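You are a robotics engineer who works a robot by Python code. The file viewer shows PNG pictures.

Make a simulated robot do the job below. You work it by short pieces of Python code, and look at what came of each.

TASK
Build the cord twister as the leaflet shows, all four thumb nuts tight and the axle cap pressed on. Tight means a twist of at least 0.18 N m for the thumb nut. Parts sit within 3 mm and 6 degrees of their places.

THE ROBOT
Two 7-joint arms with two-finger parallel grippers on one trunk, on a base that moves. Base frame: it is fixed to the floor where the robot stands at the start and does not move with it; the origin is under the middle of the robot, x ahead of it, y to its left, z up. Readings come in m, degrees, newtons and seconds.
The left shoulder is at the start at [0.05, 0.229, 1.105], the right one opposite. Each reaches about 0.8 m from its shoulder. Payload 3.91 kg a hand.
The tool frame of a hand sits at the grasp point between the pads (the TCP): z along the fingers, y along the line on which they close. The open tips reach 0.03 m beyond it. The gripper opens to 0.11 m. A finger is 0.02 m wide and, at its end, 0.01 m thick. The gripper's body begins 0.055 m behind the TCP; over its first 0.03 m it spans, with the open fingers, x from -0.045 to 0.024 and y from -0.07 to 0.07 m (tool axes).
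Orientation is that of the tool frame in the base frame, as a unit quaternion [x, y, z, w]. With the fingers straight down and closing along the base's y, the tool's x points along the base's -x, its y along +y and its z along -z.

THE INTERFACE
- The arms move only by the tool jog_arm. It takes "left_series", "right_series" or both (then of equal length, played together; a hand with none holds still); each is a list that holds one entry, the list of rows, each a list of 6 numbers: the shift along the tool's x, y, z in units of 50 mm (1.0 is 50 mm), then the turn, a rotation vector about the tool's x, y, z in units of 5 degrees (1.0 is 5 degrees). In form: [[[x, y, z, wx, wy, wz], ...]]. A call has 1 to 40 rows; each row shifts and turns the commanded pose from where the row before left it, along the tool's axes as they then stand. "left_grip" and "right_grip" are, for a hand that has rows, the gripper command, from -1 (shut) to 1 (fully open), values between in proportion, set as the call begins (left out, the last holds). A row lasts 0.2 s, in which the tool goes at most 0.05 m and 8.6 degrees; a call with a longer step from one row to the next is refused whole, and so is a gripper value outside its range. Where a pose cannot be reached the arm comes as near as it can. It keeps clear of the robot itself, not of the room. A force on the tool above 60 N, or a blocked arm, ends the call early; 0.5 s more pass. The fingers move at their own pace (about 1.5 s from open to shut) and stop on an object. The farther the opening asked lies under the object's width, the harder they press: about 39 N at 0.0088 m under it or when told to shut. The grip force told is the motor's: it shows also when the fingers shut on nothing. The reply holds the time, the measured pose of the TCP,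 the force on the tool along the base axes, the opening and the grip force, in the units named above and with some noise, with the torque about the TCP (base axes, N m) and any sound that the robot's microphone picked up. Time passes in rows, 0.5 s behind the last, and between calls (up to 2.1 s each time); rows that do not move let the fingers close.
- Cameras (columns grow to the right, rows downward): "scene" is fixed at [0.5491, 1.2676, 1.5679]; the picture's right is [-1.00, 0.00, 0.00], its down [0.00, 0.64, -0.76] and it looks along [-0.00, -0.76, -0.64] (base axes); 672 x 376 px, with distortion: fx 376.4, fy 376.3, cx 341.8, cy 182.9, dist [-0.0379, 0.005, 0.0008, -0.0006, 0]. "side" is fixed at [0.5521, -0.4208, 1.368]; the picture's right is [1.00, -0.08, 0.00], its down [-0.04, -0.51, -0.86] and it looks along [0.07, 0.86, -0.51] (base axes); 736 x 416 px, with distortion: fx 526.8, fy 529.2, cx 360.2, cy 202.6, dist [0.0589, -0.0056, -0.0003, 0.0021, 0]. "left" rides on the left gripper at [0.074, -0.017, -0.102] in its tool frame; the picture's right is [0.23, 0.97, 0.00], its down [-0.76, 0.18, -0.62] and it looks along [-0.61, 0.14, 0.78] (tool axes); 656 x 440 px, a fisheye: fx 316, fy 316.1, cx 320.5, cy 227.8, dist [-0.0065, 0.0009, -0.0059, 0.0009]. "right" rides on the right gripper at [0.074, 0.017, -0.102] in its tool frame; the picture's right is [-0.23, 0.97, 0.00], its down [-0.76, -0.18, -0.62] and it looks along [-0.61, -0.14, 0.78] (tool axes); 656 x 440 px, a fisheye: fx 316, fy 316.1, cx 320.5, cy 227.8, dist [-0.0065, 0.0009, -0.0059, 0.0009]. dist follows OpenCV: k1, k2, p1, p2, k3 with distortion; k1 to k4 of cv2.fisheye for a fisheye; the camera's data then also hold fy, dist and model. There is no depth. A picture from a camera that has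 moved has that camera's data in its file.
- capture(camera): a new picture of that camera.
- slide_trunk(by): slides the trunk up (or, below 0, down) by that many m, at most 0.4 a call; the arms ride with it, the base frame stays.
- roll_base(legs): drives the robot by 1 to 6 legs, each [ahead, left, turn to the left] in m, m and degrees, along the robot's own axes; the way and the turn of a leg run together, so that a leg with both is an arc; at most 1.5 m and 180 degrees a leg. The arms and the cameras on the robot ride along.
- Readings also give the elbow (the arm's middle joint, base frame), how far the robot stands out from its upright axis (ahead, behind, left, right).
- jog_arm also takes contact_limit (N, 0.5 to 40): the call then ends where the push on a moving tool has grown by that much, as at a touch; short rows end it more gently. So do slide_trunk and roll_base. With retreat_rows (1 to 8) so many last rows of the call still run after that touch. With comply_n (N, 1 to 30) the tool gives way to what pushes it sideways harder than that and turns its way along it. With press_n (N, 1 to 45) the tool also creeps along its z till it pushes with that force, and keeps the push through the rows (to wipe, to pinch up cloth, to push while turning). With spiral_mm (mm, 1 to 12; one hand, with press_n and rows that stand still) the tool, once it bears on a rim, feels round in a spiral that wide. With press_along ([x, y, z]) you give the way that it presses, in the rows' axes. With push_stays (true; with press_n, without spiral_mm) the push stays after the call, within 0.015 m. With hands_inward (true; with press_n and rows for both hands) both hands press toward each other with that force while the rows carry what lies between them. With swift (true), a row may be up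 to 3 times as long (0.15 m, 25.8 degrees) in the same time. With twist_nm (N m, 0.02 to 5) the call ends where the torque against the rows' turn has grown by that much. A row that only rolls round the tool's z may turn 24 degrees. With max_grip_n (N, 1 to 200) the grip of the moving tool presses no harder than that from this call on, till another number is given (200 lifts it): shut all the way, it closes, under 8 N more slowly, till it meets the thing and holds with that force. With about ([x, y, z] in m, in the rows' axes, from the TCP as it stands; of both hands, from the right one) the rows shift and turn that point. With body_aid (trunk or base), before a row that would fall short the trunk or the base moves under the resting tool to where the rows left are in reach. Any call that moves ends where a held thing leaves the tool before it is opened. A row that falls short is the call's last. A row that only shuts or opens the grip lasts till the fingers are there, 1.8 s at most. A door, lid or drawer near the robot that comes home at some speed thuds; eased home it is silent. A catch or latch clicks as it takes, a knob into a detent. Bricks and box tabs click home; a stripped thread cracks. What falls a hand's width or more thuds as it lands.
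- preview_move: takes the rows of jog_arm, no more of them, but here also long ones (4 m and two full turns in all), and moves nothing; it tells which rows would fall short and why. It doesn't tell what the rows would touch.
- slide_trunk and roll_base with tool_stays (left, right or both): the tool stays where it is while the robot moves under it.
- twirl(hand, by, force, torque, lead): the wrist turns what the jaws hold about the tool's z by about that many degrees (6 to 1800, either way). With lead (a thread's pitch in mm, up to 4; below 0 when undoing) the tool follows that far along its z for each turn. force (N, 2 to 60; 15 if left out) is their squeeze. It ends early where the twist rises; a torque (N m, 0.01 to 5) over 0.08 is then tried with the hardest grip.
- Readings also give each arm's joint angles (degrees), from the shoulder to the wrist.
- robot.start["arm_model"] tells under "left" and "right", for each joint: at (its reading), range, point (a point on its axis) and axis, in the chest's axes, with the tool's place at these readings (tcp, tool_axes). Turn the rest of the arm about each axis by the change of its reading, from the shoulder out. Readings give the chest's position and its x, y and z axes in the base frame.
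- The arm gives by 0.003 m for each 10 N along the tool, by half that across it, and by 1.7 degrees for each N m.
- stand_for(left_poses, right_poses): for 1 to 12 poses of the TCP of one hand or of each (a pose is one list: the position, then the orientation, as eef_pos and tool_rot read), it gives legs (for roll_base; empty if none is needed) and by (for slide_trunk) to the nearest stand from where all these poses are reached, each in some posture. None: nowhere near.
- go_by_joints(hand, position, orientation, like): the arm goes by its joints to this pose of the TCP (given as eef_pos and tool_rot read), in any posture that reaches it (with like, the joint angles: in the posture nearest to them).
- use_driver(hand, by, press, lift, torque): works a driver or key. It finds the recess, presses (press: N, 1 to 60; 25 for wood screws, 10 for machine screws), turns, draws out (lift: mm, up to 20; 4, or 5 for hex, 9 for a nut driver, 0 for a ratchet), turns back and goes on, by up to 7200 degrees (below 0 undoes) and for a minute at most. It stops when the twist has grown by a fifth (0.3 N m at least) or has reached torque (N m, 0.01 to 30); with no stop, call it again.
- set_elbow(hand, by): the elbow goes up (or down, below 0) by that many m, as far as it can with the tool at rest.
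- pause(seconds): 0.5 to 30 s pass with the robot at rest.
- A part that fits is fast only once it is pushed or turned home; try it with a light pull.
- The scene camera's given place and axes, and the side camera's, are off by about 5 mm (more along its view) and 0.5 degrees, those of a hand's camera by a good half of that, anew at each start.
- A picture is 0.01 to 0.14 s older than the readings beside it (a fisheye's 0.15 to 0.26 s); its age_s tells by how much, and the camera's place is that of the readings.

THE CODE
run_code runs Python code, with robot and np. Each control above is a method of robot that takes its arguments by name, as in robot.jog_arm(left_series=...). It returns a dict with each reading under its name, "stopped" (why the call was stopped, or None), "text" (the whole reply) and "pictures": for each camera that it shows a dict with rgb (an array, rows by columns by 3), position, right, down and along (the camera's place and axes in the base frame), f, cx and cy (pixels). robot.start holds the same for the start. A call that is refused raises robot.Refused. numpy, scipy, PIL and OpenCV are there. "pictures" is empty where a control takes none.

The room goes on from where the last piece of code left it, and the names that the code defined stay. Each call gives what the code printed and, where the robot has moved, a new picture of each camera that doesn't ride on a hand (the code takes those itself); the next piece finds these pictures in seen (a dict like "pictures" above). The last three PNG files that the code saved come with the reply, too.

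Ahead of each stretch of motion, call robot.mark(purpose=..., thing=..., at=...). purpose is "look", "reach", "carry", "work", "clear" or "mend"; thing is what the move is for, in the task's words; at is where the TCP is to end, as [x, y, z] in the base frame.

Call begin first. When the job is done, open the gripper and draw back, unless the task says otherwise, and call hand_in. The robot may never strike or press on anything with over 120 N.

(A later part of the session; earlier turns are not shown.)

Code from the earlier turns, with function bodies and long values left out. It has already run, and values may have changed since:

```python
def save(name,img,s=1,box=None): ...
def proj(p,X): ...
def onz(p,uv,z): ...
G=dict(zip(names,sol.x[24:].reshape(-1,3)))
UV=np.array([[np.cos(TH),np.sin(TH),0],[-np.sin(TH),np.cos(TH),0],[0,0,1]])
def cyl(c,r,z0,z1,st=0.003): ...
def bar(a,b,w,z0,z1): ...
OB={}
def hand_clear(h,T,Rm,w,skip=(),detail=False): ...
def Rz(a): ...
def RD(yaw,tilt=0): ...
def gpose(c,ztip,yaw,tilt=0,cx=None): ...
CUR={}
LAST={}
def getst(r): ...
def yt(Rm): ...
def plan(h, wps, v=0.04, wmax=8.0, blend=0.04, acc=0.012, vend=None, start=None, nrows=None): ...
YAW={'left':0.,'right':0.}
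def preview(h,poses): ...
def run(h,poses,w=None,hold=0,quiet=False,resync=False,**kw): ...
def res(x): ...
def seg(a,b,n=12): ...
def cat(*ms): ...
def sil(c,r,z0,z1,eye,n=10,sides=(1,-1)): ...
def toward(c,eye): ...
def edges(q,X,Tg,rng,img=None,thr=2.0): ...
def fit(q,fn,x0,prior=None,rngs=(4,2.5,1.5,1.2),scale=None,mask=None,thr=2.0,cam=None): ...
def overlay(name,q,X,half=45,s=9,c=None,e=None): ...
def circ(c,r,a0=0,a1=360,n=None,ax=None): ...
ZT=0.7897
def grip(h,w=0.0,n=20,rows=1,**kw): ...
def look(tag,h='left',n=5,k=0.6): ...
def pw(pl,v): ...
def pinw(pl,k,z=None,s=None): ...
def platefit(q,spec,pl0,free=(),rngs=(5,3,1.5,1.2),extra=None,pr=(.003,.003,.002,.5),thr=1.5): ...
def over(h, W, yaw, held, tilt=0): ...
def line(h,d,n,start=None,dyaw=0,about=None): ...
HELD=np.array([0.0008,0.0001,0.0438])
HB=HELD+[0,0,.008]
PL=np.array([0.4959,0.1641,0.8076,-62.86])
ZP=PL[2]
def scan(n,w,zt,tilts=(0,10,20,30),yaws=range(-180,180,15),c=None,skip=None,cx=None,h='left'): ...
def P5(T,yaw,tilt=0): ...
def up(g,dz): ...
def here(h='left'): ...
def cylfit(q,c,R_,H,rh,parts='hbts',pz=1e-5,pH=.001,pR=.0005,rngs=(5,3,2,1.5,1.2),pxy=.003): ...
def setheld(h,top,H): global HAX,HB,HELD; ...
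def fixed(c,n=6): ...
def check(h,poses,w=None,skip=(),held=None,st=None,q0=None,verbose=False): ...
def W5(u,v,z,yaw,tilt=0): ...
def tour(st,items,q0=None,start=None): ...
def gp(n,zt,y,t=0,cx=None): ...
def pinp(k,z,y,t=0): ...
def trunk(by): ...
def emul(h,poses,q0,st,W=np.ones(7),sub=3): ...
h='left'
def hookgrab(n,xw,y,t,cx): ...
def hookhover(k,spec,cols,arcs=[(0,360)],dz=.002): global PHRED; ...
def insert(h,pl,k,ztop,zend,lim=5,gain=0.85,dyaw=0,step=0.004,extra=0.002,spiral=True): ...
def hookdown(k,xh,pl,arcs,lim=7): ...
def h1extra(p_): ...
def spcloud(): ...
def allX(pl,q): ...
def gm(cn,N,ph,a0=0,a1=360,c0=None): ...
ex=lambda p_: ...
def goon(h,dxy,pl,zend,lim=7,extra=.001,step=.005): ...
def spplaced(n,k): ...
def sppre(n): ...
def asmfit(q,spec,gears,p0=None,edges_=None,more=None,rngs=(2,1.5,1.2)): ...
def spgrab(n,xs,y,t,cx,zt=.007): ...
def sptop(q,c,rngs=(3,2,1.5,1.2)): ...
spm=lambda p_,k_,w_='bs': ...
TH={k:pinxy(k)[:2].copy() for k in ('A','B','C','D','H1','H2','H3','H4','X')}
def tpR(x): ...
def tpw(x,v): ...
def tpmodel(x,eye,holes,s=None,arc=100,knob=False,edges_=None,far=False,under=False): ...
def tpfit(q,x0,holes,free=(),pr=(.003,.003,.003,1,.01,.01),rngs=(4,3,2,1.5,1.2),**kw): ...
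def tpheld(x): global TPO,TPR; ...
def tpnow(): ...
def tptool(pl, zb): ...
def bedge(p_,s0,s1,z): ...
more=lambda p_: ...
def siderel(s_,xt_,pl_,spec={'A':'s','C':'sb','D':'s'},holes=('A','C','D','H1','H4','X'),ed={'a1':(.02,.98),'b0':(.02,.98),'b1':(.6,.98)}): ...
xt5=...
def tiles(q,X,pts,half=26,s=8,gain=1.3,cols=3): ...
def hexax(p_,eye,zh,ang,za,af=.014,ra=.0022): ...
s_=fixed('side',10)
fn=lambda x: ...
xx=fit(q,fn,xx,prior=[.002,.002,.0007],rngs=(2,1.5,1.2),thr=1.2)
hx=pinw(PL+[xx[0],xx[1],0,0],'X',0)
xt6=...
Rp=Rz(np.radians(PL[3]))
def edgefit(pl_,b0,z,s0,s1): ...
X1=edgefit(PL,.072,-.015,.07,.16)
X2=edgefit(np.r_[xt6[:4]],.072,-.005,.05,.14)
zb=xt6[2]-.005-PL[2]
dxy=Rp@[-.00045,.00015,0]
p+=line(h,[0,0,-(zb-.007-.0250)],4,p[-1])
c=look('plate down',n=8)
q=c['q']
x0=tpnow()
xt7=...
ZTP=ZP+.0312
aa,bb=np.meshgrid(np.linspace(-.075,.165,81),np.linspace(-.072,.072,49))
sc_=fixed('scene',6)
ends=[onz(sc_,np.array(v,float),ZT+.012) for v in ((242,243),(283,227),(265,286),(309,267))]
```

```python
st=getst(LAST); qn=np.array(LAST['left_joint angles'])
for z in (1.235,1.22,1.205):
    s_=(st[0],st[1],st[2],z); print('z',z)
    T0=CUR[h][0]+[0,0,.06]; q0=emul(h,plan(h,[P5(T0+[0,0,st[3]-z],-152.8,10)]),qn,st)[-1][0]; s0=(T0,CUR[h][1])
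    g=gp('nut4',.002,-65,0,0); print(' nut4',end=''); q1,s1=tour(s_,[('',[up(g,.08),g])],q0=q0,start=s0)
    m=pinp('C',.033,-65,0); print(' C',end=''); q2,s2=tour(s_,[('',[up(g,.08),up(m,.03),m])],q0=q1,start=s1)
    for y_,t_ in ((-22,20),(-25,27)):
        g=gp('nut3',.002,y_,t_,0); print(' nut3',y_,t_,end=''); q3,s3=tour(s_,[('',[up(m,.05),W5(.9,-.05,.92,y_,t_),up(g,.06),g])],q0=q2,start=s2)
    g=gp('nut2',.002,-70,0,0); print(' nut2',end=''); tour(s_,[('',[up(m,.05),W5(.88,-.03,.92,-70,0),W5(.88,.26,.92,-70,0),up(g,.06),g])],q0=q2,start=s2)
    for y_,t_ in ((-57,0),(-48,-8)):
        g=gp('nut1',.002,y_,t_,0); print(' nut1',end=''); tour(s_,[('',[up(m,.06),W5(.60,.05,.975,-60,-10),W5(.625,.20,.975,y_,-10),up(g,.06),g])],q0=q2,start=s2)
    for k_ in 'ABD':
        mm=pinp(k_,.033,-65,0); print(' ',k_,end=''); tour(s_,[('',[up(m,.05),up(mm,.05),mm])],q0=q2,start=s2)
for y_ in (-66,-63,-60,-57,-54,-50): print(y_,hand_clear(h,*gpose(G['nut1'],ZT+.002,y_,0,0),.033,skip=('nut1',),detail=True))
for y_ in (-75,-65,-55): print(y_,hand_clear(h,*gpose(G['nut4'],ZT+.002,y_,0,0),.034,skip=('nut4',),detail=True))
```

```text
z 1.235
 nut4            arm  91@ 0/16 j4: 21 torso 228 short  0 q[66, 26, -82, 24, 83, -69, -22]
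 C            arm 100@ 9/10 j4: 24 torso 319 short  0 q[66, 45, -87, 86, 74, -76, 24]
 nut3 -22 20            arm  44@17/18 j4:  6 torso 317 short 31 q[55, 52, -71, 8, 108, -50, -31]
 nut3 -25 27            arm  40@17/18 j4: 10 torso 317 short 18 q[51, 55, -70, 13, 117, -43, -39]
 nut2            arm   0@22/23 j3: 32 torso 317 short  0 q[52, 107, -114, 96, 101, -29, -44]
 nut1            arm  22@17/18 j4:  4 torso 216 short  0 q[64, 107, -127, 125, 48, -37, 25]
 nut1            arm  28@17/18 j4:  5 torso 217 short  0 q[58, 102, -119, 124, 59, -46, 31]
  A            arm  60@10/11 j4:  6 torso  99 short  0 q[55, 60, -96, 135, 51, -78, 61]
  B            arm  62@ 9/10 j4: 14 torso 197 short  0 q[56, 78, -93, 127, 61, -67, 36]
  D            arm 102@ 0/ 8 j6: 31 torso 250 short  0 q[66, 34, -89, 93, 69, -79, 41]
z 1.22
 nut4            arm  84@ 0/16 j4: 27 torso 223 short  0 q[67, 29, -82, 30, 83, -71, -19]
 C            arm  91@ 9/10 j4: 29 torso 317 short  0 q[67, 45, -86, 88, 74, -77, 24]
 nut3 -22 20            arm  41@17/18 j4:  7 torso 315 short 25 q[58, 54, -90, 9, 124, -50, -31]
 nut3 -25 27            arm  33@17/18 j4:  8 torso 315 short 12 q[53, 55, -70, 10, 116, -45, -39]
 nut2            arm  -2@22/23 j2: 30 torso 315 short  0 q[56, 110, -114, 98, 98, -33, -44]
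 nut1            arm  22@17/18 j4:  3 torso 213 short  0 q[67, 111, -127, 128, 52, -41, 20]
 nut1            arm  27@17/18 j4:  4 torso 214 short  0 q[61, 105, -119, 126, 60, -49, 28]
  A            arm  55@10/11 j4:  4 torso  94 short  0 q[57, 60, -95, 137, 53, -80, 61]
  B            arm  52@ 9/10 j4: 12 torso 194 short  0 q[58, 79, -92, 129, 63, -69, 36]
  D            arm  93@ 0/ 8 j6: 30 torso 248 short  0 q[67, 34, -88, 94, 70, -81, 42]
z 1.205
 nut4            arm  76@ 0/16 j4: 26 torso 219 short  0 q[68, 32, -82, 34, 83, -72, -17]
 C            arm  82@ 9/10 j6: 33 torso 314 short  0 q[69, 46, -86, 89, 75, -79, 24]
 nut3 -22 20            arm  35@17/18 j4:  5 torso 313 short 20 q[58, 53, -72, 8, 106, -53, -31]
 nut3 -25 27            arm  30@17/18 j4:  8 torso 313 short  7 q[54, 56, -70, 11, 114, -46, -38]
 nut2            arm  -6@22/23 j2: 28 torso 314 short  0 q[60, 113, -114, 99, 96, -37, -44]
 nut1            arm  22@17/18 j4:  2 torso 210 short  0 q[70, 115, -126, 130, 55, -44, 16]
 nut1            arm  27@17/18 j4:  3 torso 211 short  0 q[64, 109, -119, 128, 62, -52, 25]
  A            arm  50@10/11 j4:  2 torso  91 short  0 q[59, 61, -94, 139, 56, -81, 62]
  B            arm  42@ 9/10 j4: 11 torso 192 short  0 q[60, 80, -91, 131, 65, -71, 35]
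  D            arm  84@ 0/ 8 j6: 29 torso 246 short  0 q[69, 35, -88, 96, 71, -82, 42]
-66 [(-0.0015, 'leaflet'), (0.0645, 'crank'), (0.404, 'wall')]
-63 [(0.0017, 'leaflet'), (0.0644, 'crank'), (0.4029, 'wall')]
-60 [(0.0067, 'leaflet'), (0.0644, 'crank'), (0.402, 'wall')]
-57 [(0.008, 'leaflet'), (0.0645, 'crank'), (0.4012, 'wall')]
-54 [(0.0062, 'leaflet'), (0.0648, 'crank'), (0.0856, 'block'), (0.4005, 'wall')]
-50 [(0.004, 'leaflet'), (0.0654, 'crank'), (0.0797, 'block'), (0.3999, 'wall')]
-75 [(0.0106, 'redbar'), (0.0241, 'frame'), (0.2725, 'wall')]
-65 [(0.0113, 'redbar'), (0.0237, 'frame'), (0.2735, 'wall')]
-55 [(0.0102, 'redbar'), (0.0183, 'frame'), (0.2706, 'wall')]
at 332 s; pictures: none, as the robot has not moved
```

```python
for z in (1.26,1.24,1.225):
    s_=(st[0],st[1],st[2],z); print('z',z)
    T0=CUR[h][0]+[0,0,.06]; q0=emul(h,plan(h,[P5(T0+[0,0,st[3]-z],-152.8,10)]),qn,st)[-1][0]; s0=(T0,CUR[h][1])
    for y_,t_ in ((-65,0),(-50,10)):
        g=gp('nut4',.002,y_,t_,0); print(' nut4',y_,t_,end=''); q1,s1=tour(s_,[('',[up(g,.08),g])],q0=q0,start=s0)
    m=pinp('C',.033,-65,0); print(' C',end=''); q2,s2=tour(s_,[('',[up(g,.08),up(m,.03),m])],q0=q1,start=s1)
    for y_,t_ in ((-10,30),(0,30),(10,30),(-10,36),(0,36)):
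        g=gp('nut3',.0015,y_,t_,.004); print(' nut3',y_,t_,hand_clear(h,g[:3],RD(y_,t_),.033,skip=('nut3',),detail=True)[:2],end=''); q3,s3=tour(s_,[('',[up(m,.05),W5(.9,-.05,.92,y_,t_),up(g,.06),g])],q0=q2,start=s2)
    for y_,t_ in ((-40,-15),(-30,-15),(-130,15),(-150,12)):
        g=gp('nut2',.002,y_,t_,0); print(' nut2',y_,t_,hand_clear(h,g[:3],RD(y_,t_),.033,skip=('nut2',),detail=True)[:1],end=''); tour(s_,[('',[up(m,.05),W5(.88,-.03,.92,y_,0),W5(.88,.26,.92,y_,t_),up(g,.06),g])],q0=q2,start=s2)
```

```text
z 1.26
 nut4 -65 0            arm 105@ 0/16 j4:  4 torso 233 short  3 q[64, 20, -80, 11, 85, -67, -29]
 nut4 -50 10            arm 104@ 3/18 j4: 30 torso 233 short  0 q[60, 36, -81, 43, 79, -57, 2]
 C            arm 112@ 0/10 j6: 40 torso 325 short  0 q[64, 43, -87, 83, 72, -73, 23]
 nut3 -10 30 [(0.0104, 'frame'), (0.0195, 'wall')]            arm  33@17/18 j4:  8 torso 321 short 14 q[48, 51, -68, 10, 108, -34, -19]
 nut3 0 30 [(0.0078, 'frame'), (0.0227, 'wall')]            arm  30@17/18 j4:  6 torso 321 short 11 q[50, 49, -70, 9, 98, -33, -1]
 nut3 10 30 [(0.006, 'frame'), (0.0265, 'wall')]            arm  31@18/19 j4: 11 torso 321 short 12 q[50, 50, -73, 14, 86, -34, 23]
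 nut3 -10 36 [(0.0107, 'frame'), (0.0202, 'wall')]            arm  20@17/18 j4:  5 torso 321 short  3 q[45, 50, -65, 10, 112, -27, -25]
 nut3 0 36 [(0.0089, 'frame'), (0.0203, 'tray')]            arm  18@17/18 j4: 11 torso 321 short  0 q[47, 50, -71, 13, 97, -25, 3]
 nut2 -40 -15 [(0.0468, 'leaflet')]            arm  18@22/23 j6: 37 torso 322 short  0 q[43, 96, -105, 86, 100, -45, -9]
 nut2 -30 -15 [(0.0407, 'leaflet')]            arm  22@22/23 j6: 37 torso 322 short  0 q[43, 95, -104, 84, 106, -45, -5]
 nut2 -130 15 [(0.0512, 'rest')]            arm  35@22/23 j5: 15 torso 322 short  0 q[48, 97, -118, 77, 148, -38, -147]
 nut2 -150 12 [(0.0604, 'rest')]            arm  31@24/25 j7: 19 torso 322 short  0 q[48, 98, -115, 80, 134, -38, -153]
z 1.24
 nut4 -65 0            arm  94@ 0/16 j4: 19 torso 230 short  0 q[66, 25, -81, 21, 84, -69, -24]
 nut4 -50 10            arm  93@ 3/18 j4: 28 torso 229 short  0 q[62, 39, -81, 47, 79, -59, 5]
 C            arm  98@ 0/10 j6: 38 torso 320 short  0 q[66, 44, -87, 86, 73, -75, 23]
 nut3 -10 30 [(0.0104, 'frame'), (0.0195, 'wall')]            arm  29@17/18 j4: 10 torso 318 short  6 q[50, 53, -70, 13, 107, -35, -17]
 nut3 0 30 [(0.0078, 'frame'), (0.0227, 'wall')]            arm  26@17/18 j4:  9 torso 317 short  3 q[51, 51, -71, 12, 97, -35, 2]
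 nut3 10 30 [(0.006, 'frame'), (0.0265, 'wall')]            arm  25@18/19 j4:  8 torso 317 short  3 q[53, 49, -73, 11, 87, -36, 19]
 nut3 -10 36 [(0.0107, 'frame'), (0.0202, 'wall')]            arm  27@17/18 j4: 21 torso 317 short  0 q[45, 57, -71, 23, 108, -26, -11]
 nut3 0 36 [(0.0089, 'frame'), (0.0203, 'tray')]            arm  25@17/18 j4: 26 torso 317 short  0 q[48, 58, -78, 28, 89, -25, 20]
 nut2 -40 -15 [(0.0468, 'leaflet')]            arm  14@22/23 j6: 35 torso 318 short  0 q[48, 99, -106, 90, 98, -48, -8]
 nut2 -30 -15 [(0.0407, 'leaflet')]            arm  19@22/23 j6: 35 torso 318 short  0 q[47, 99, -106, 87, 103, -48, -4]
 nut2 -130 15 [(0.0512, 'rest')]            arm  31@22/23 j5: 24 torso 318 short  0 q[55, 102, -119, 80, 140, -41, -141]
 nut2 -150 12 [(0.0604, 'rest')]            arm  28@24/25 j7: 23 torso 318 short  0 q[53, 102, -116, 83, 127, -41, -149]
z 1.225
 nut4 -65 0            arm  86@ 0/16 j4: 26 torso 225 short  0 q[67, 28, -82, 28, 83, -70, -20]
 nut4 -50 10            arm  85@ 3/18 j4: 27 torso 224 short  0 q[63, 40, -81, 50, 79, -60, 6]
 C            arm  88@ 0/10 j6: 36 torso 317 short  0 q[67, 45, -87, 87, 74, -77, 24]
 nut3 -10 30 [(0.0104, 'frame'), (0.0195, 'wall')]            arm  22@17/18 j4:  5 torso 315 short  0 q[53, 51, -69, 8, 107, -38, -20]
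 nut3 0 30 [(0.0078, 'frame'), (0.0227, 'wall')]            arm  26@17/18 j4: 17 torso 315 short  0 q[52, 55, -74, 19, 94, -35, 8]
 nut3 10 30 [(0.006, 'frame'), (0.0265, 'wall')]            arm  24@18/19 j4: 17 torso 315 short  0 q[54, 53, -76, 19, 85, -37, 26]
 nut3 -10 36 [(0.0107, 'frame'), (0.0202, 'wall')]            arm  32@17/18 j4: 28 torso 315 short  0 q[47, 62, -75, 30, 104, -25, -3]
 nut3 0 36 [(0.0089, 'frame'), (0.0203, 'tray')]            arm  28@17/18 j4: 32 torso 315 short  0 q[49, 62, -80, 34, 85, -26, 26]
 nut2 -40 -15 [(0.0468, 'leaflet')]            arm  11@22/23 j6: 34 torso 316 short  0 q[52, 102, -107, 92, 96, -51, -8]
 nut2 -30 -15 [(0.0407, 'leaflet')]            arm  16@22/23 j6: 34 torso 316 short  0 q[51, 101, -106, 89, 101, -51, -3]
 nut2 -130 15 [(0.0512, 'rest')]            arm  27@22/23 j3: 28 torso 316 short  0 q[59, 105, -119, 83, 134, -44, -137]
 nut2 -150 12 [(0.0604, 'rest')]            arm  24@24/25 j7: 25 torso 316 short  0 q[57, 105, -116, 85, 123, -44, -146]
at 332 s; pictures: none, as the robot has not moved
```

```python
robot.mark(purpose='clear',thing='top plate',at=[float(v) for v in CUR[h][0]+[0,0,.06]])
grip(h,.0205,n=None,rows=2)
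e=look('released plate',n=8); q=e['q']
xt8=tpfit(q,xt7,['B','C','A','D'],arc=70,edges_={'a0':(.3,.95),'a1':(.02,.98)},rngs=(3,2,1.5,1.2),pr=(.002,.002,.002,.3,.01,.01)); print('zb',(xt8[2]-.005-PL[2])*1000); E_PLATE=e
y,t=-65,0; g=gp('nut4',.002,y,t,0)
pp=plan(h,[up(here(),.075),up(g,.12),up(g,.032+.038)],blend=.04,vend=.012); check(h,pp,w=.0205); print([int(hand_clear(h,p[0],p[1],.0205)*1000) for p in pp]); preview(h,pp)
robot.mark(purpose='reach',thing='thumb nut',at=[float(v) for v in g[:3]])
r=run(h,pp)
trunk(-.038); YAW[h]=yt(CUR[h][1])[0]
def nutpre(n):
    a=look('pre '+n,n=8); q=a['q']; cc=np.r_[G[n][:2],ZT+.011]
    xs=cylfit(q,cc,.0127,.011,.0033,parts='ht',pz=1e-5,pR=.0003,rngs=(8,5,3,2,1.5)); xs=cylfit(q,xs[:3],.0127,.011,.0033,parts='hbt',pz=1e-5,pR=.0003,rngs=(2,1.5,1.2))
    overlay('a.png',q,cylfit.X,half=(90,75),s=6); return a,xs
a,xs=nutpre('nut4'); save('b.png',a['rgb'],2)
```

```text
t332.6 l [0.521  0.1251 0.8703] ytr [-152.8   10.3    0.2] err [0.8 1.9 0. ] F [-0.1, -0.3, -0.2] M [0.02, 0.02, 0.02] w 0.0201 0.0 q [59.5, 57.4, -90.6, 107.7, 74.3, -64.4, -56.2] phi 86.0 stop: None
   >> left joints allow a turn about the tool's z of: [110.0, -230.0]
   >> stops so far: 1
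top plate [0.495  0.1642 0.8381] yaw -62.9 tilt [ 0.03 -0.05] {} sd [0.08 0.09 0.07] 0.03 [0.05 0.05] rms 0.14 70
zb 25.480266547198703
rows 17 hand [('knob', (1, 0)), ('g1', (8, 1)), ('pinX', (20, 2)), ('frame', (40, 16))] arm 95 mm @0 joint 4 margin 31 @2 short 0.0 maxstep 10 end q [ 69.  33. -82.  38.  82. -74. -15.]
[1, 7, 19, 34, 43, 50, 61, 79, 99, 356, 338, 320, 303, 287, 275, 45, 40]
preview: every row is in reach
t336.2 l [0.782  0.077  0.8922] ytr [-64.8  -0.2   0.3] err [0.1 0.2 0.5] F [-0.6, 0.1, 1.2] M [0.02, 0.05, -0.02] w 0.0201 0.0 q [68.4, 32.9, -79.5, 37.3, 79.9, -74.9, -15.2] phi 95.0 stop: None
   >> left joints allow a turn about the tool's z of: [150.0, -180.0]
   >> stops so far: 1
t337.3 l [0.7817 0.0781 0.8541] ytr [-64.8  -0.1   0.4] err [0. 0. 0.] F [-0.2, -0.1, 0.8] M [0.02, 0.0, -0.05] w 0.0201 0.0 q [69.5, 33.3, -82.6, 37.7, 82.3, -74.1, -14.9] phi 92.0 stop: None
   >> stops so far: 1
(np.float64(0.0938), np.float64(0.2322), np.float64(-45.46185669567693), np.float64(1.2209))
cyl [0.7838 0.0752 0.8007] R,H,rh [12.83 11.    3.26] rms 0.18 45
cyl [0.7839 0.0752 0.8007] R,H,rh [12.78 10.12  3.26] rms 0.16 61
at 337 s; pictures: scene, side, a.png, b.png
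```

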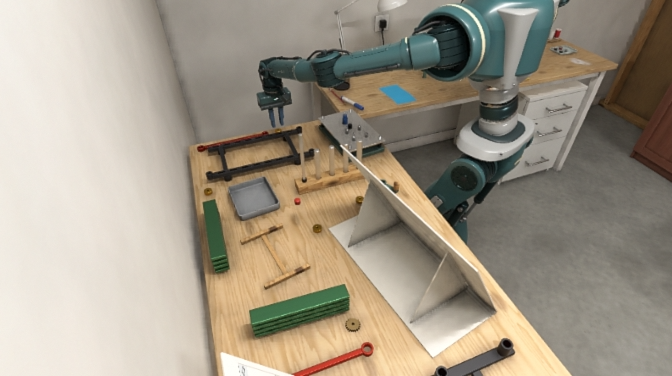

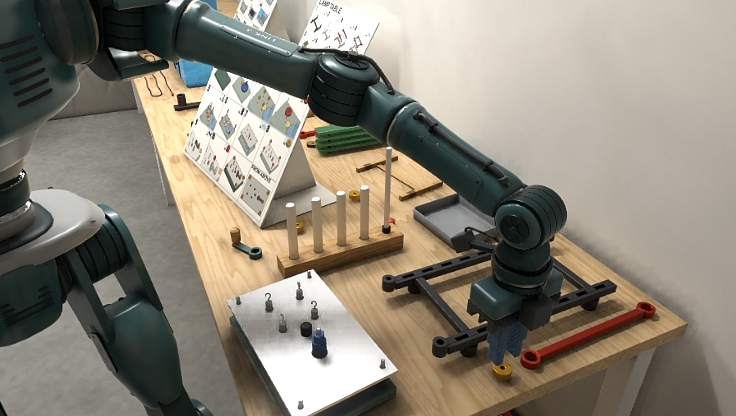

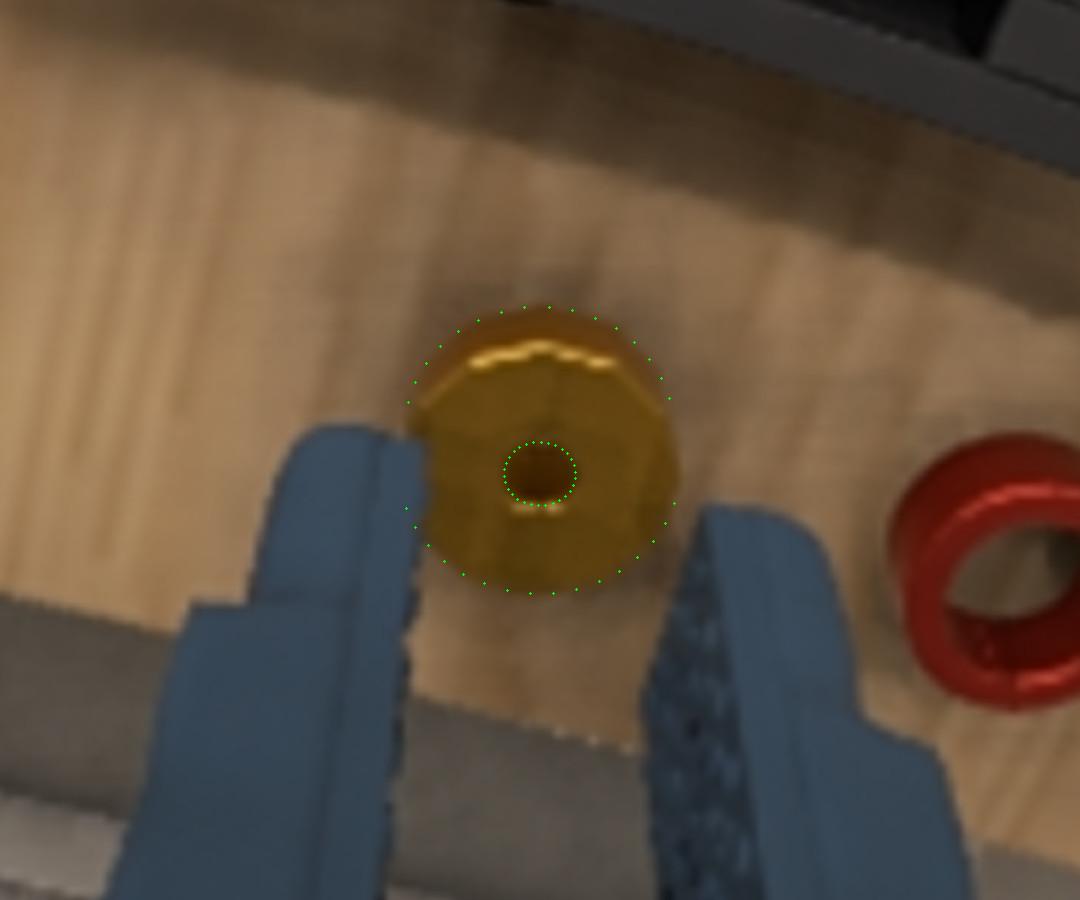

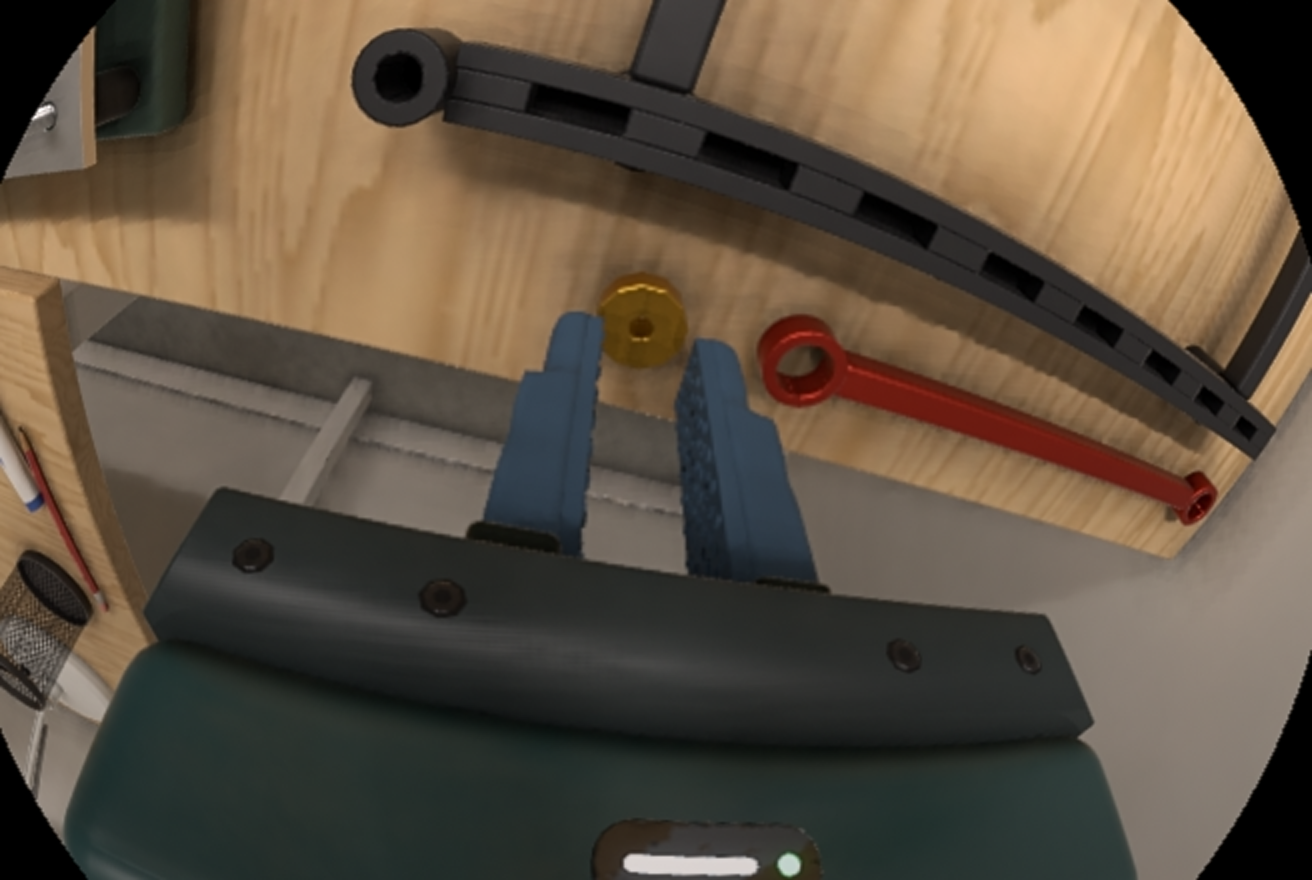

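```python
def poly12(c,af,ang,n=3):
    # ang: direction of a flat's normal
    ms=[]; hl=af/2*np.tan(np.pi/12)*.7
    for i in range(12):
        a_=np.radians(ang+30*i); nrm=np.array([np.cos(a_),np.sin(a_),0]); tg=np.array([-nrm[1],nrm[0],0]); m_=np.asarray(c)+nrm*af/2; ms.append(seg(m_-tg*hl,m_+tg*hl,n))
    return cat(*ms)
def nutang(q,c,arcs):
    out=[]
    for a0 in np.arange(0,30,3.):
        P,Tg=poly12(c,.0246,a0,5); an=np.degrees(np.arctan2(*(P-c)[:,1::-1].T)); kp=np.zeros(len(an),bool)
        for s0,s1 in arcs: kp|=((an-s0)%360)<=(s1-s0)
        fn=lambda x:tuple(v[kp] for v in poly12([x[0],x[1],c[2]],x[2],a0,5))
        x=fit(q,fn,[c[0],c[1],.0246],prior=[.0005,.0005,.001],rngs=(1.5,1.2),thr=1.2); e_,nr,w=edges(q,*fn(x),1.2,thr=1.2); r_=((proj(q,fn(x)[0])-e_)*nr).sum(1); out.append(np.mean(np.minimum(r_[w>0]**2,.3)))
    out=np.array(out); z=(-out*np.exp(1j*12*np.radians(np.arange(0,30,3.)))).sum(); return np.degrees(np.angle(z))/12,out.round(3)
q=a['q']; ang,sc=nutang(q,xs[:3],[(-65-70,-65+70),(115-60,115+60)]); print(ang,sc)
yg=y+((ang-y+15)%30-15); print('yaw',yg)
overlay('a.png',q,poly12(xs[:3],.025,ang,5)[0],half=(35,35),s=12)
ring_=onz(q,np.array([801/2,367/2]),ZT+.012); print('bar eye',np.linalg.norm(ring_[:2]-xs[:2]),hand_clear(h,*gpose(xs,ZT+.002,yg,0,0),.033,skip=('nut4',),detail=True))
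```

```text
-9.272449506398335 [0.095 0.104 0.126 0.117 0.077 0.085 0.067 0.06  0.048 0.096]
yaw -69.27244950639833
bar eye 0.047618671834905146 [(0.0107, 'redbar'), (0.0284, 'frame'), (0.2735, 'wall')]
at 337 s; pictures: a.png
```

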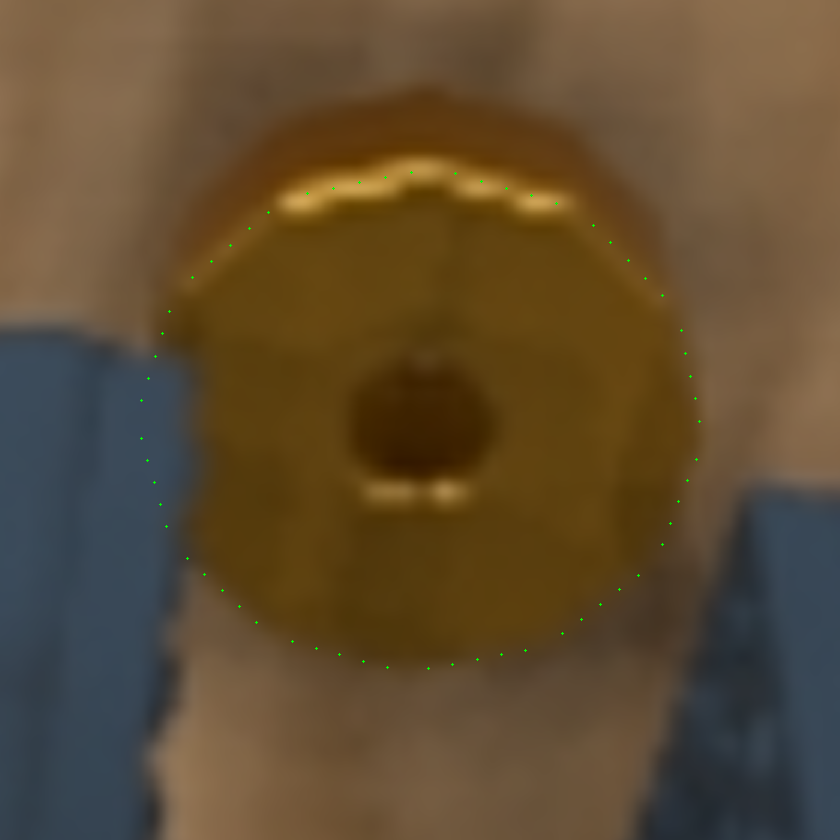

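```python
def nuttop(q,c,rngs=(3,2,1.5,1.2),pz=1e-5):
    y=YAW[h]; an=toward(c,q['position'])
    fn=lambda x:cat(circ([x[0],x[1],x[2]-.0003],x[3],n=30),circ([x[0],x[1],x[2]-.0005],x[4],y-45,y+45,14),circ([x[0],x[1],x[2]-.0102],x[4],y+180-45,y+180+45,14))
    x=fit(q,fn,[*c[:3],.0033,.0128],prior=[.002,.002,pz,.0003,.0002],rngs=rngs,thr=1.2); nuttop.X=fn(x)[0]; print('nut',x,'d',((x[:3]-c[:3])*1000).round(2),round(fit.rms,2)); return x[:3].copy()
def nutgrab(n,xs,y,t,cx,zt=.002,f=15,w=.033):
    G[n]=np.r_[xs[:2],ZT+.011]; g=gp(n,zt,y,t,cx)
    robot.mark(purpose='reach',thing='thumb nut',at=[float(v) for v in g[:3]])
    r=run(h,plan(h,[g],v=.012,acc=.005),w=w,contact_limit=4)
    if r['stopped'] and CUR[h][0][2]-g[2]>.002: return None,None
    grip(h,0,f,4)
    b=look('grip '+n,n=8); xg=nuttop(b['q'],G[n]); setheld(h,xg,.0105); print(HELD*1000,HB*1000); del OB[n]
    t_=overlay(None,b['q'],nuttop.X,half=(60,55),s=7); save('b.png',np.clip(t_*1.4,0,255).astype(np.uint8)); return b,xg
def nutcloud(): return np.vstack([cyl([0,0],.013,-.011,0),circ([0,0,-.011],.004)[0]])@CUR[h][1]+HELD
b,xg=nutgrab('nut4',xs,yg,0,0)
if b is not None:
    k,y2='C',yg
    tgt=over(h,pinw(PL,k,.043+.009),y2,HB,0)
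    pp=plan(h,[up(here(),.08),up(tgt,.022),tgt],blend=.04,vend=.006); check(h,pp,held=nutcloud())
```

```text
t339.3 l [0.7851 0.0754 0.823 ] ytr [-69.4   0.1  -0.5] err [1.2 0.2 1.3] F [-1.0, 1.1, -0.3] M [0.05, -0.01, 0.03] w 0.0332 0.0 q [67.2, 26.4, -81.0, 23.9, 83.3, -71.0, -26.8] phi 93.0 stop: None
   >> left joints allow a turn about the tool's z of: [140.0, -200.0]
   >> stops so far: 1
t340.8 l [0.785  0.0752 0.823 ] ytr [-69.4   0.1  -0.5] err [1.1 0.  1.3] F [-0.3, 1.1, 0.3] M [0.02, 0.01, -0.01] w 0.0237 15.0 q [67.2, 26.4, -81.0, 23.9, 83.3, -71.0, -26.9] phi 93.0 stop: None
   >> left joints allow a turn about the tool's z of: [140.0, -200.0]
   >> stops so far: 1
nut [0.7852 0.0744 0.8007 0.0033 0.0127] d [ 1.32 -0.78 -0.  ] 0.19
[-0.6795  0.3969 21.4952] [-0.6738  0.4405 31.9951]
rows 12 hand [('pinC', (14, 11)), ('redbar', (15, 0)), ('frame', (31, 2)), ('top', (58, 5))] arm 97 mm @11 joint 4 margin 24 @0 short 0.0 maxstep 13 end q [ 69.  46. -85.  89.  75. -80.  20.]
  held [24 26 29 43 45 45 46 32 26 19 12  9]
at 341 s; pictures: scene, side, b.png
```

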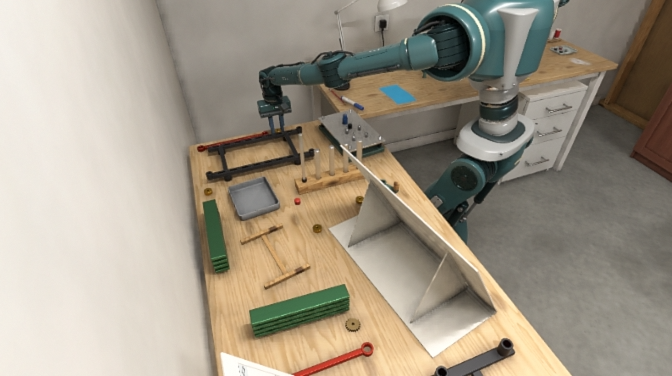

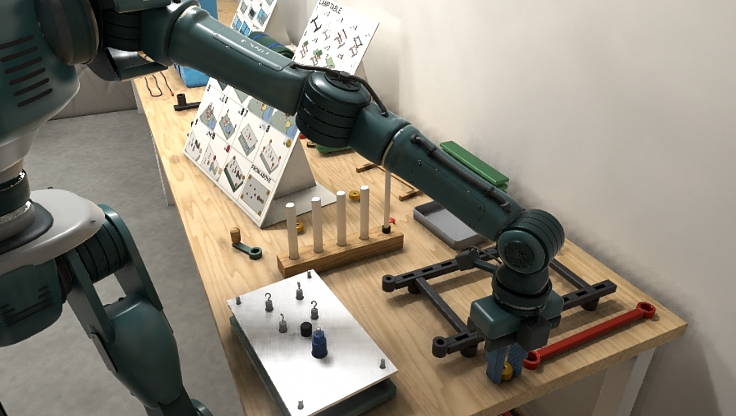

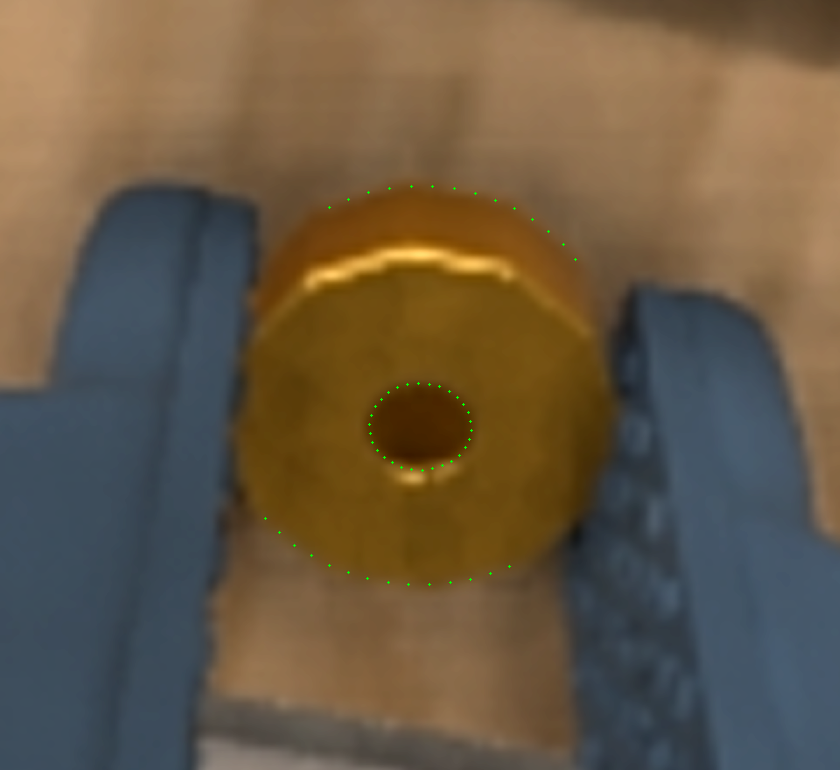

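```python
robot.mark(purpose='carry',thing='thumb nut',at=[float(v) for v in tgt[:3]])
r=run(h,pp,hold=3)
c=look('hover nut C',n=10); q=c['q']; T,Rm=CUR[h]; top=T+Rm@HELD
xn=nuttop(q,top)
XT=np.r_[PL[:2],ZP+.031,PL[3],0,0]
def studs(x,eye,ks,what='st'):
    ms=[]
    for k_ in ks:
        c_=tpw(x,[*TH[k_],0]); ms.append(sil(c_,.00285,c_[2]+.002,c_[2]+.0105,eye,5))
        if 't' in what: an=toward(c_,eye); ms.append(circ(c_+[0,0,.0115],.0026,an+120,an+240,5))
    return cat(*ms)
X=np.vstack([nuttop.X,tpmodel(XT,q['position'],['A','B','C','D','X','H1','H2','H3','H4'],far=True,knob=True,edges_={'a0':(0,1),'a1':(0,1),'b0':(0,1),'b1':(0,1)})[0],studs(XT,q['position'],'ABCD')[0]])
overlay('a.png',q,X,half=(250,170),s=2.4,c=(330,170))
overlay('b.png',q,X,half=(60,60),s=7,c=(325,160))
```

```text
t343.9 l [0.6134 0.0574 0.8936] ytr [-69.2   0.2  -0. ] err [-1.9 -0.1  2. ] F [-0.1, -0.7, -1.5] M [-0.04, 0.02, 0.0] w 0.0237 14.8 q [68.5, 46.4, -84.2, 89.8, 75.2, -80.0, 20.1] phi 94.0 stop: None
   >> left joints allow a turn about the tool's z of: [190.0, -150.0]
   >> stops so far: 1
nut [0.6148 0.0568 0.8708 0.0033 0.0128] d [ 0.06 -0.09 -0.  ] 0.25
at 344 s; pictures: scene, side, a.png, b.png
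```

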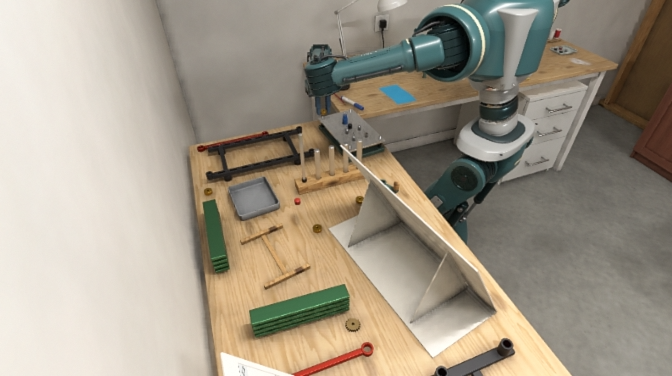

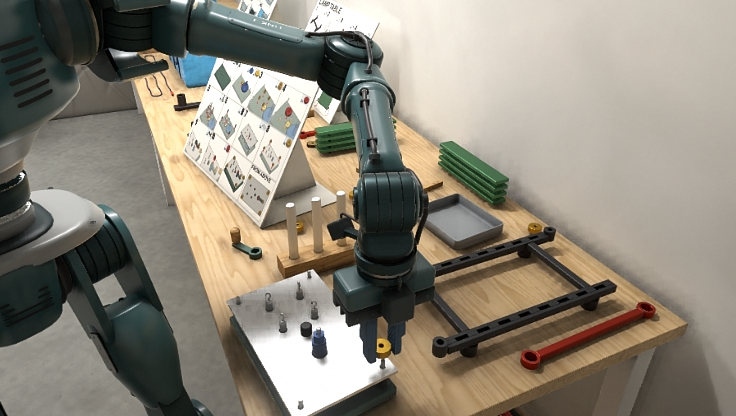

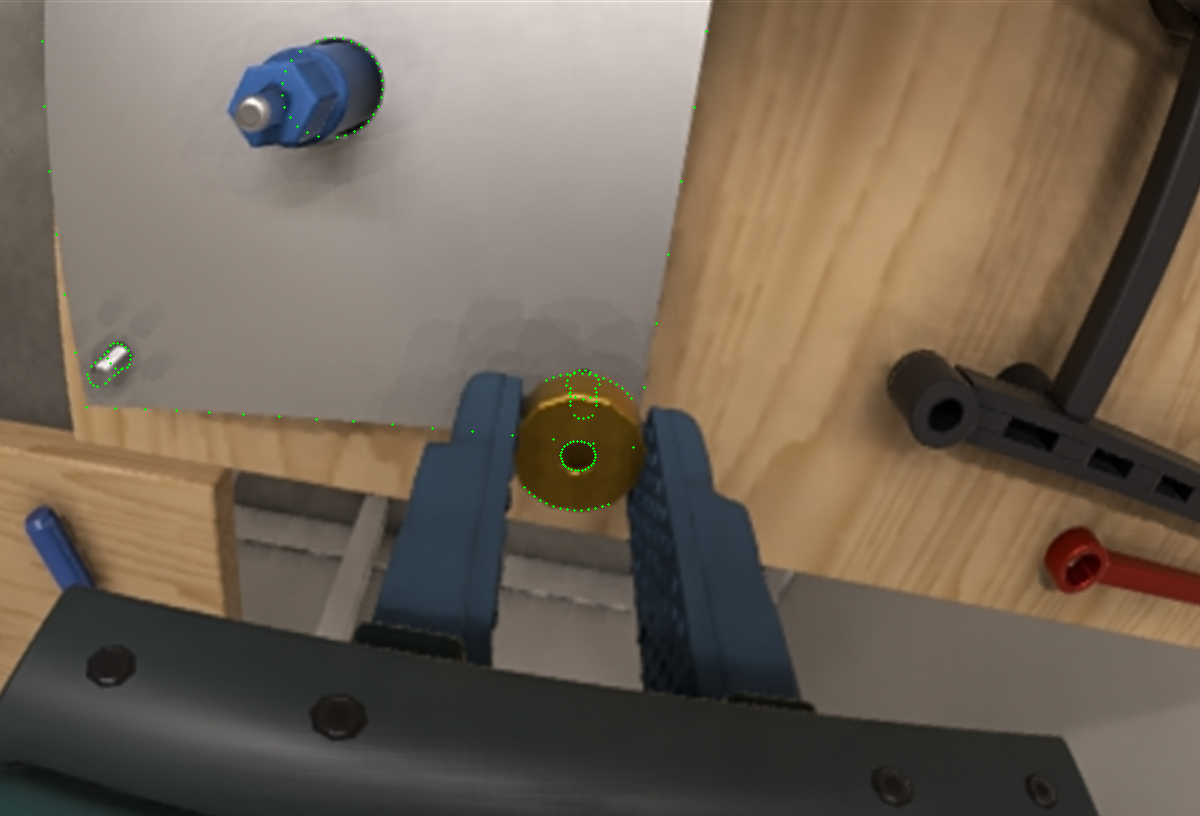

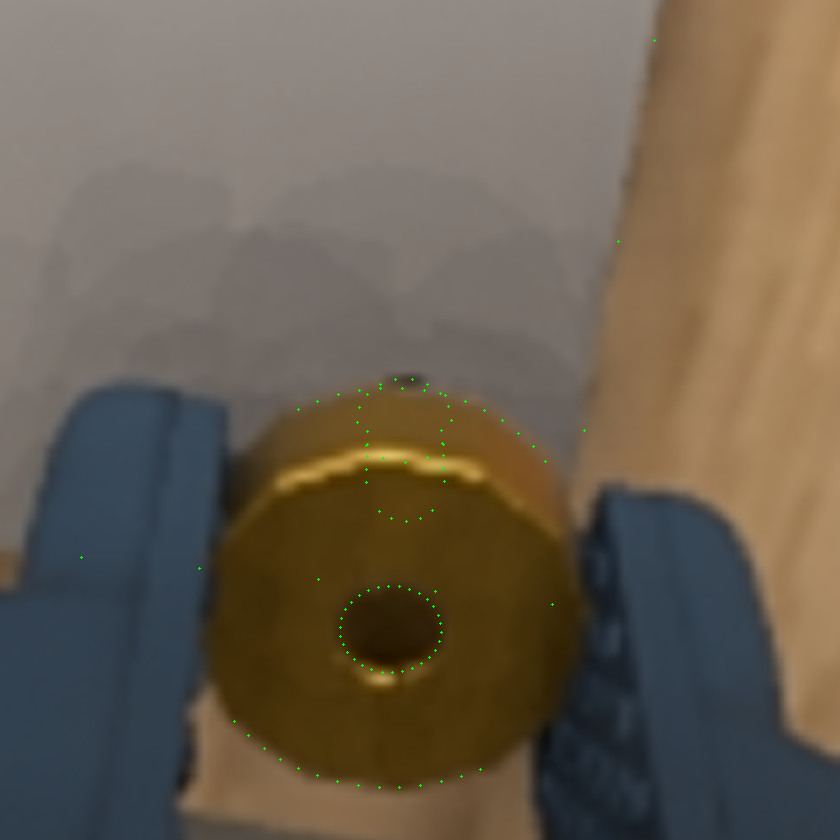

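```python
def bfeat(p_,eye,ks,hexx=True):
    ms=[]
    for k_ in ks:
        c_=pinw(p_,k_,0)
        if k_[0]=='H': ms.append(sil(c_,.005,p_[2]+.034,p_[2]+.043,eye,6))
        else:
            ms.append(sil(c_,.00285,p_[2]+.0335,p_[2]+.0415,eye,6)); an=toward(c_,eye); ms.append(circ(c_+[0,0,.0425],.0024,an+130,an+230,5))
    if hexx: ms+= [hexax(p_,eye,.0642,30.3+p_[3]-PL[3],.0735,.0137,.0021),sil(pinw(p_,'X',0),.009,p_[2]+.034,p_[2]+.050,eye,6)]
    return cat(*ms)
qe=E_PLATE['q']
xe=tpfit(qe,xt8,['B','C','A','D','H2','H3','H1','X'],arc=50,edges_={'a0':(.3,.95),'a1':(.02,.7),'b0':(.02,.25)},rngs=(2,1.5,1.2),pr=(.002,.002,.002,.3,.002,.002)); X0=tpfit.X
pe=platefit(qe,{},np.r_[xe[:2],xe[2]-.031,xe[3]],rngs=(2,1.5,1.2),extra=lambda p_:bfeat(p_,qe['position'],['A','B','C','D','H1','H2','H3']),pr=(.001,.001,.0003,.3),thr=1.2)
for k_ in ('A','B','C','D','X'): print(k_,'stud minus hole (a,b)',(Rp.T@(pinw(pe,k_,0)-tpw(xe,[*TH[k_],0]))*1000).round(2))
save('a.png',tiles(qe,np.vstack([X0,platefit.X]),[pinw(pe,k_,.037) for k_ in ('B','H2','H3','A','X','C')]))
```

```text
top plate [0.4951 0.164  0.8382] yaw -62.94 tilt [-0.01  0.05] {} sd [0.05 0.04 0.04] 0.03 [0.03 0.03] rms 0.11 146
plate [0.4949 0.1639 0.8073] -62.73 {} sd [0.04 0.03 0.05] 0.02 rms 0.35 146
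A stud minus hole (a,b) [  0.23  -0.46 -30.94]
B stud minus hole (a,b) [ -0.18  -0.46 -30.93]
C stud minus hole (a,b) [ -0.18   0.28 -30.74]
D stud minus hole (a,b) [  0.23   0.28 -30.75]
X stud minus hole (a,b) [  0.03   0.06 -30.8 ]
at 344 s; pictures: a.png
```

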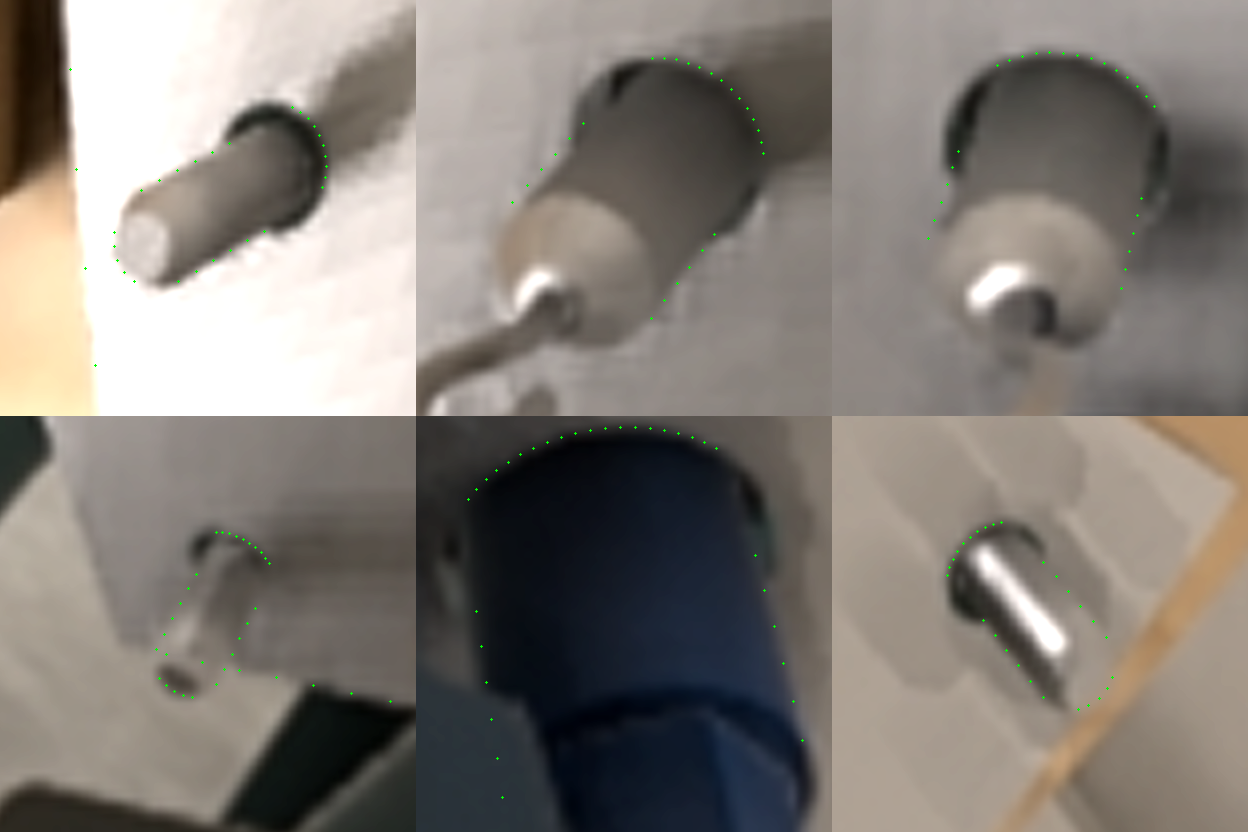

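```python
def tedges(p_,eye,ed):
    ms=[]; a0,a1,b0,b1=-.075,.165,-.072,.072; el=Rz(np.radians(p_[3])).T@(eye-p_[:3])
    for w,(s0,s1) in ed.items():
        out={'a0':el[0]<a0,'a1':el[0]>a1,'b0':el[1]<b0,'b1':el[1]>b1}[w]
        A,B=[pw(p_,[*v,.026 if out else .031]) for v in {'a0':((a0,b0),(a0,b1)),'a1':((a1,b0),(a1,b1)),'b0':((a0,b0),(a1,b0)),'b1':((a0,b1),(a1,b1))}[w]]
        ms.append(seg(A+(B-A)*s0,A+(B-A)*s1,20))
    return cat(*ms)
def topfit(q,ks,ed,holes=(),hexx=True,p0=None,more=None):
    eye=q['position']
    def ex(p_):
        ms=[tedges(p_,eye,ed)]
        if ks or hexx: ms.append(bfeat(p_,eye,ks,hexx))
        if holes: ms.append(tpmodel(np.r_[p_[:2],p_[2]+.031,p_[3],0,0],eye,holes,arc=55))
        if more: ms.append(more(p_))
        return cat(*ms)
    return platefit(q,{},PL if p0 is None else p0,rngs=(4,3,2,1.5,1.2),extra=ex,pr=(.003,.003,.002,.4),thr=1.2)
pl=topfit(q,['D'],{'a1':(.02,.6),'b0':(.7,.98),'b1':(.62,.92)},holes=['X','D']); X0=platefit.X
print('offset',(pinw(pl,'C',0)-xn)*1000,'axis offset',(pinw(pl,'C',0)-(T+Rm@[0,0,.045]))*1000)
overlay('a.png',q,np.vstack([X0,tpmodel(np.r_[pl[:2],pl[2]+.031,pl[3],0,0],q['position'],['C'])[0]]),half=(150,105),s=4,c=(240,105))
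```

```text
plate [0.4958 0.164  0.8071] -62.82 {} sd [0.09 0.04 0.07] 0.05 rms 0.29 168
offset [  1.1129   0.3039 -63.6257] axis offset [  1.782   -0.2384 -40.1199]
at 344 s; pictures: a.png
```

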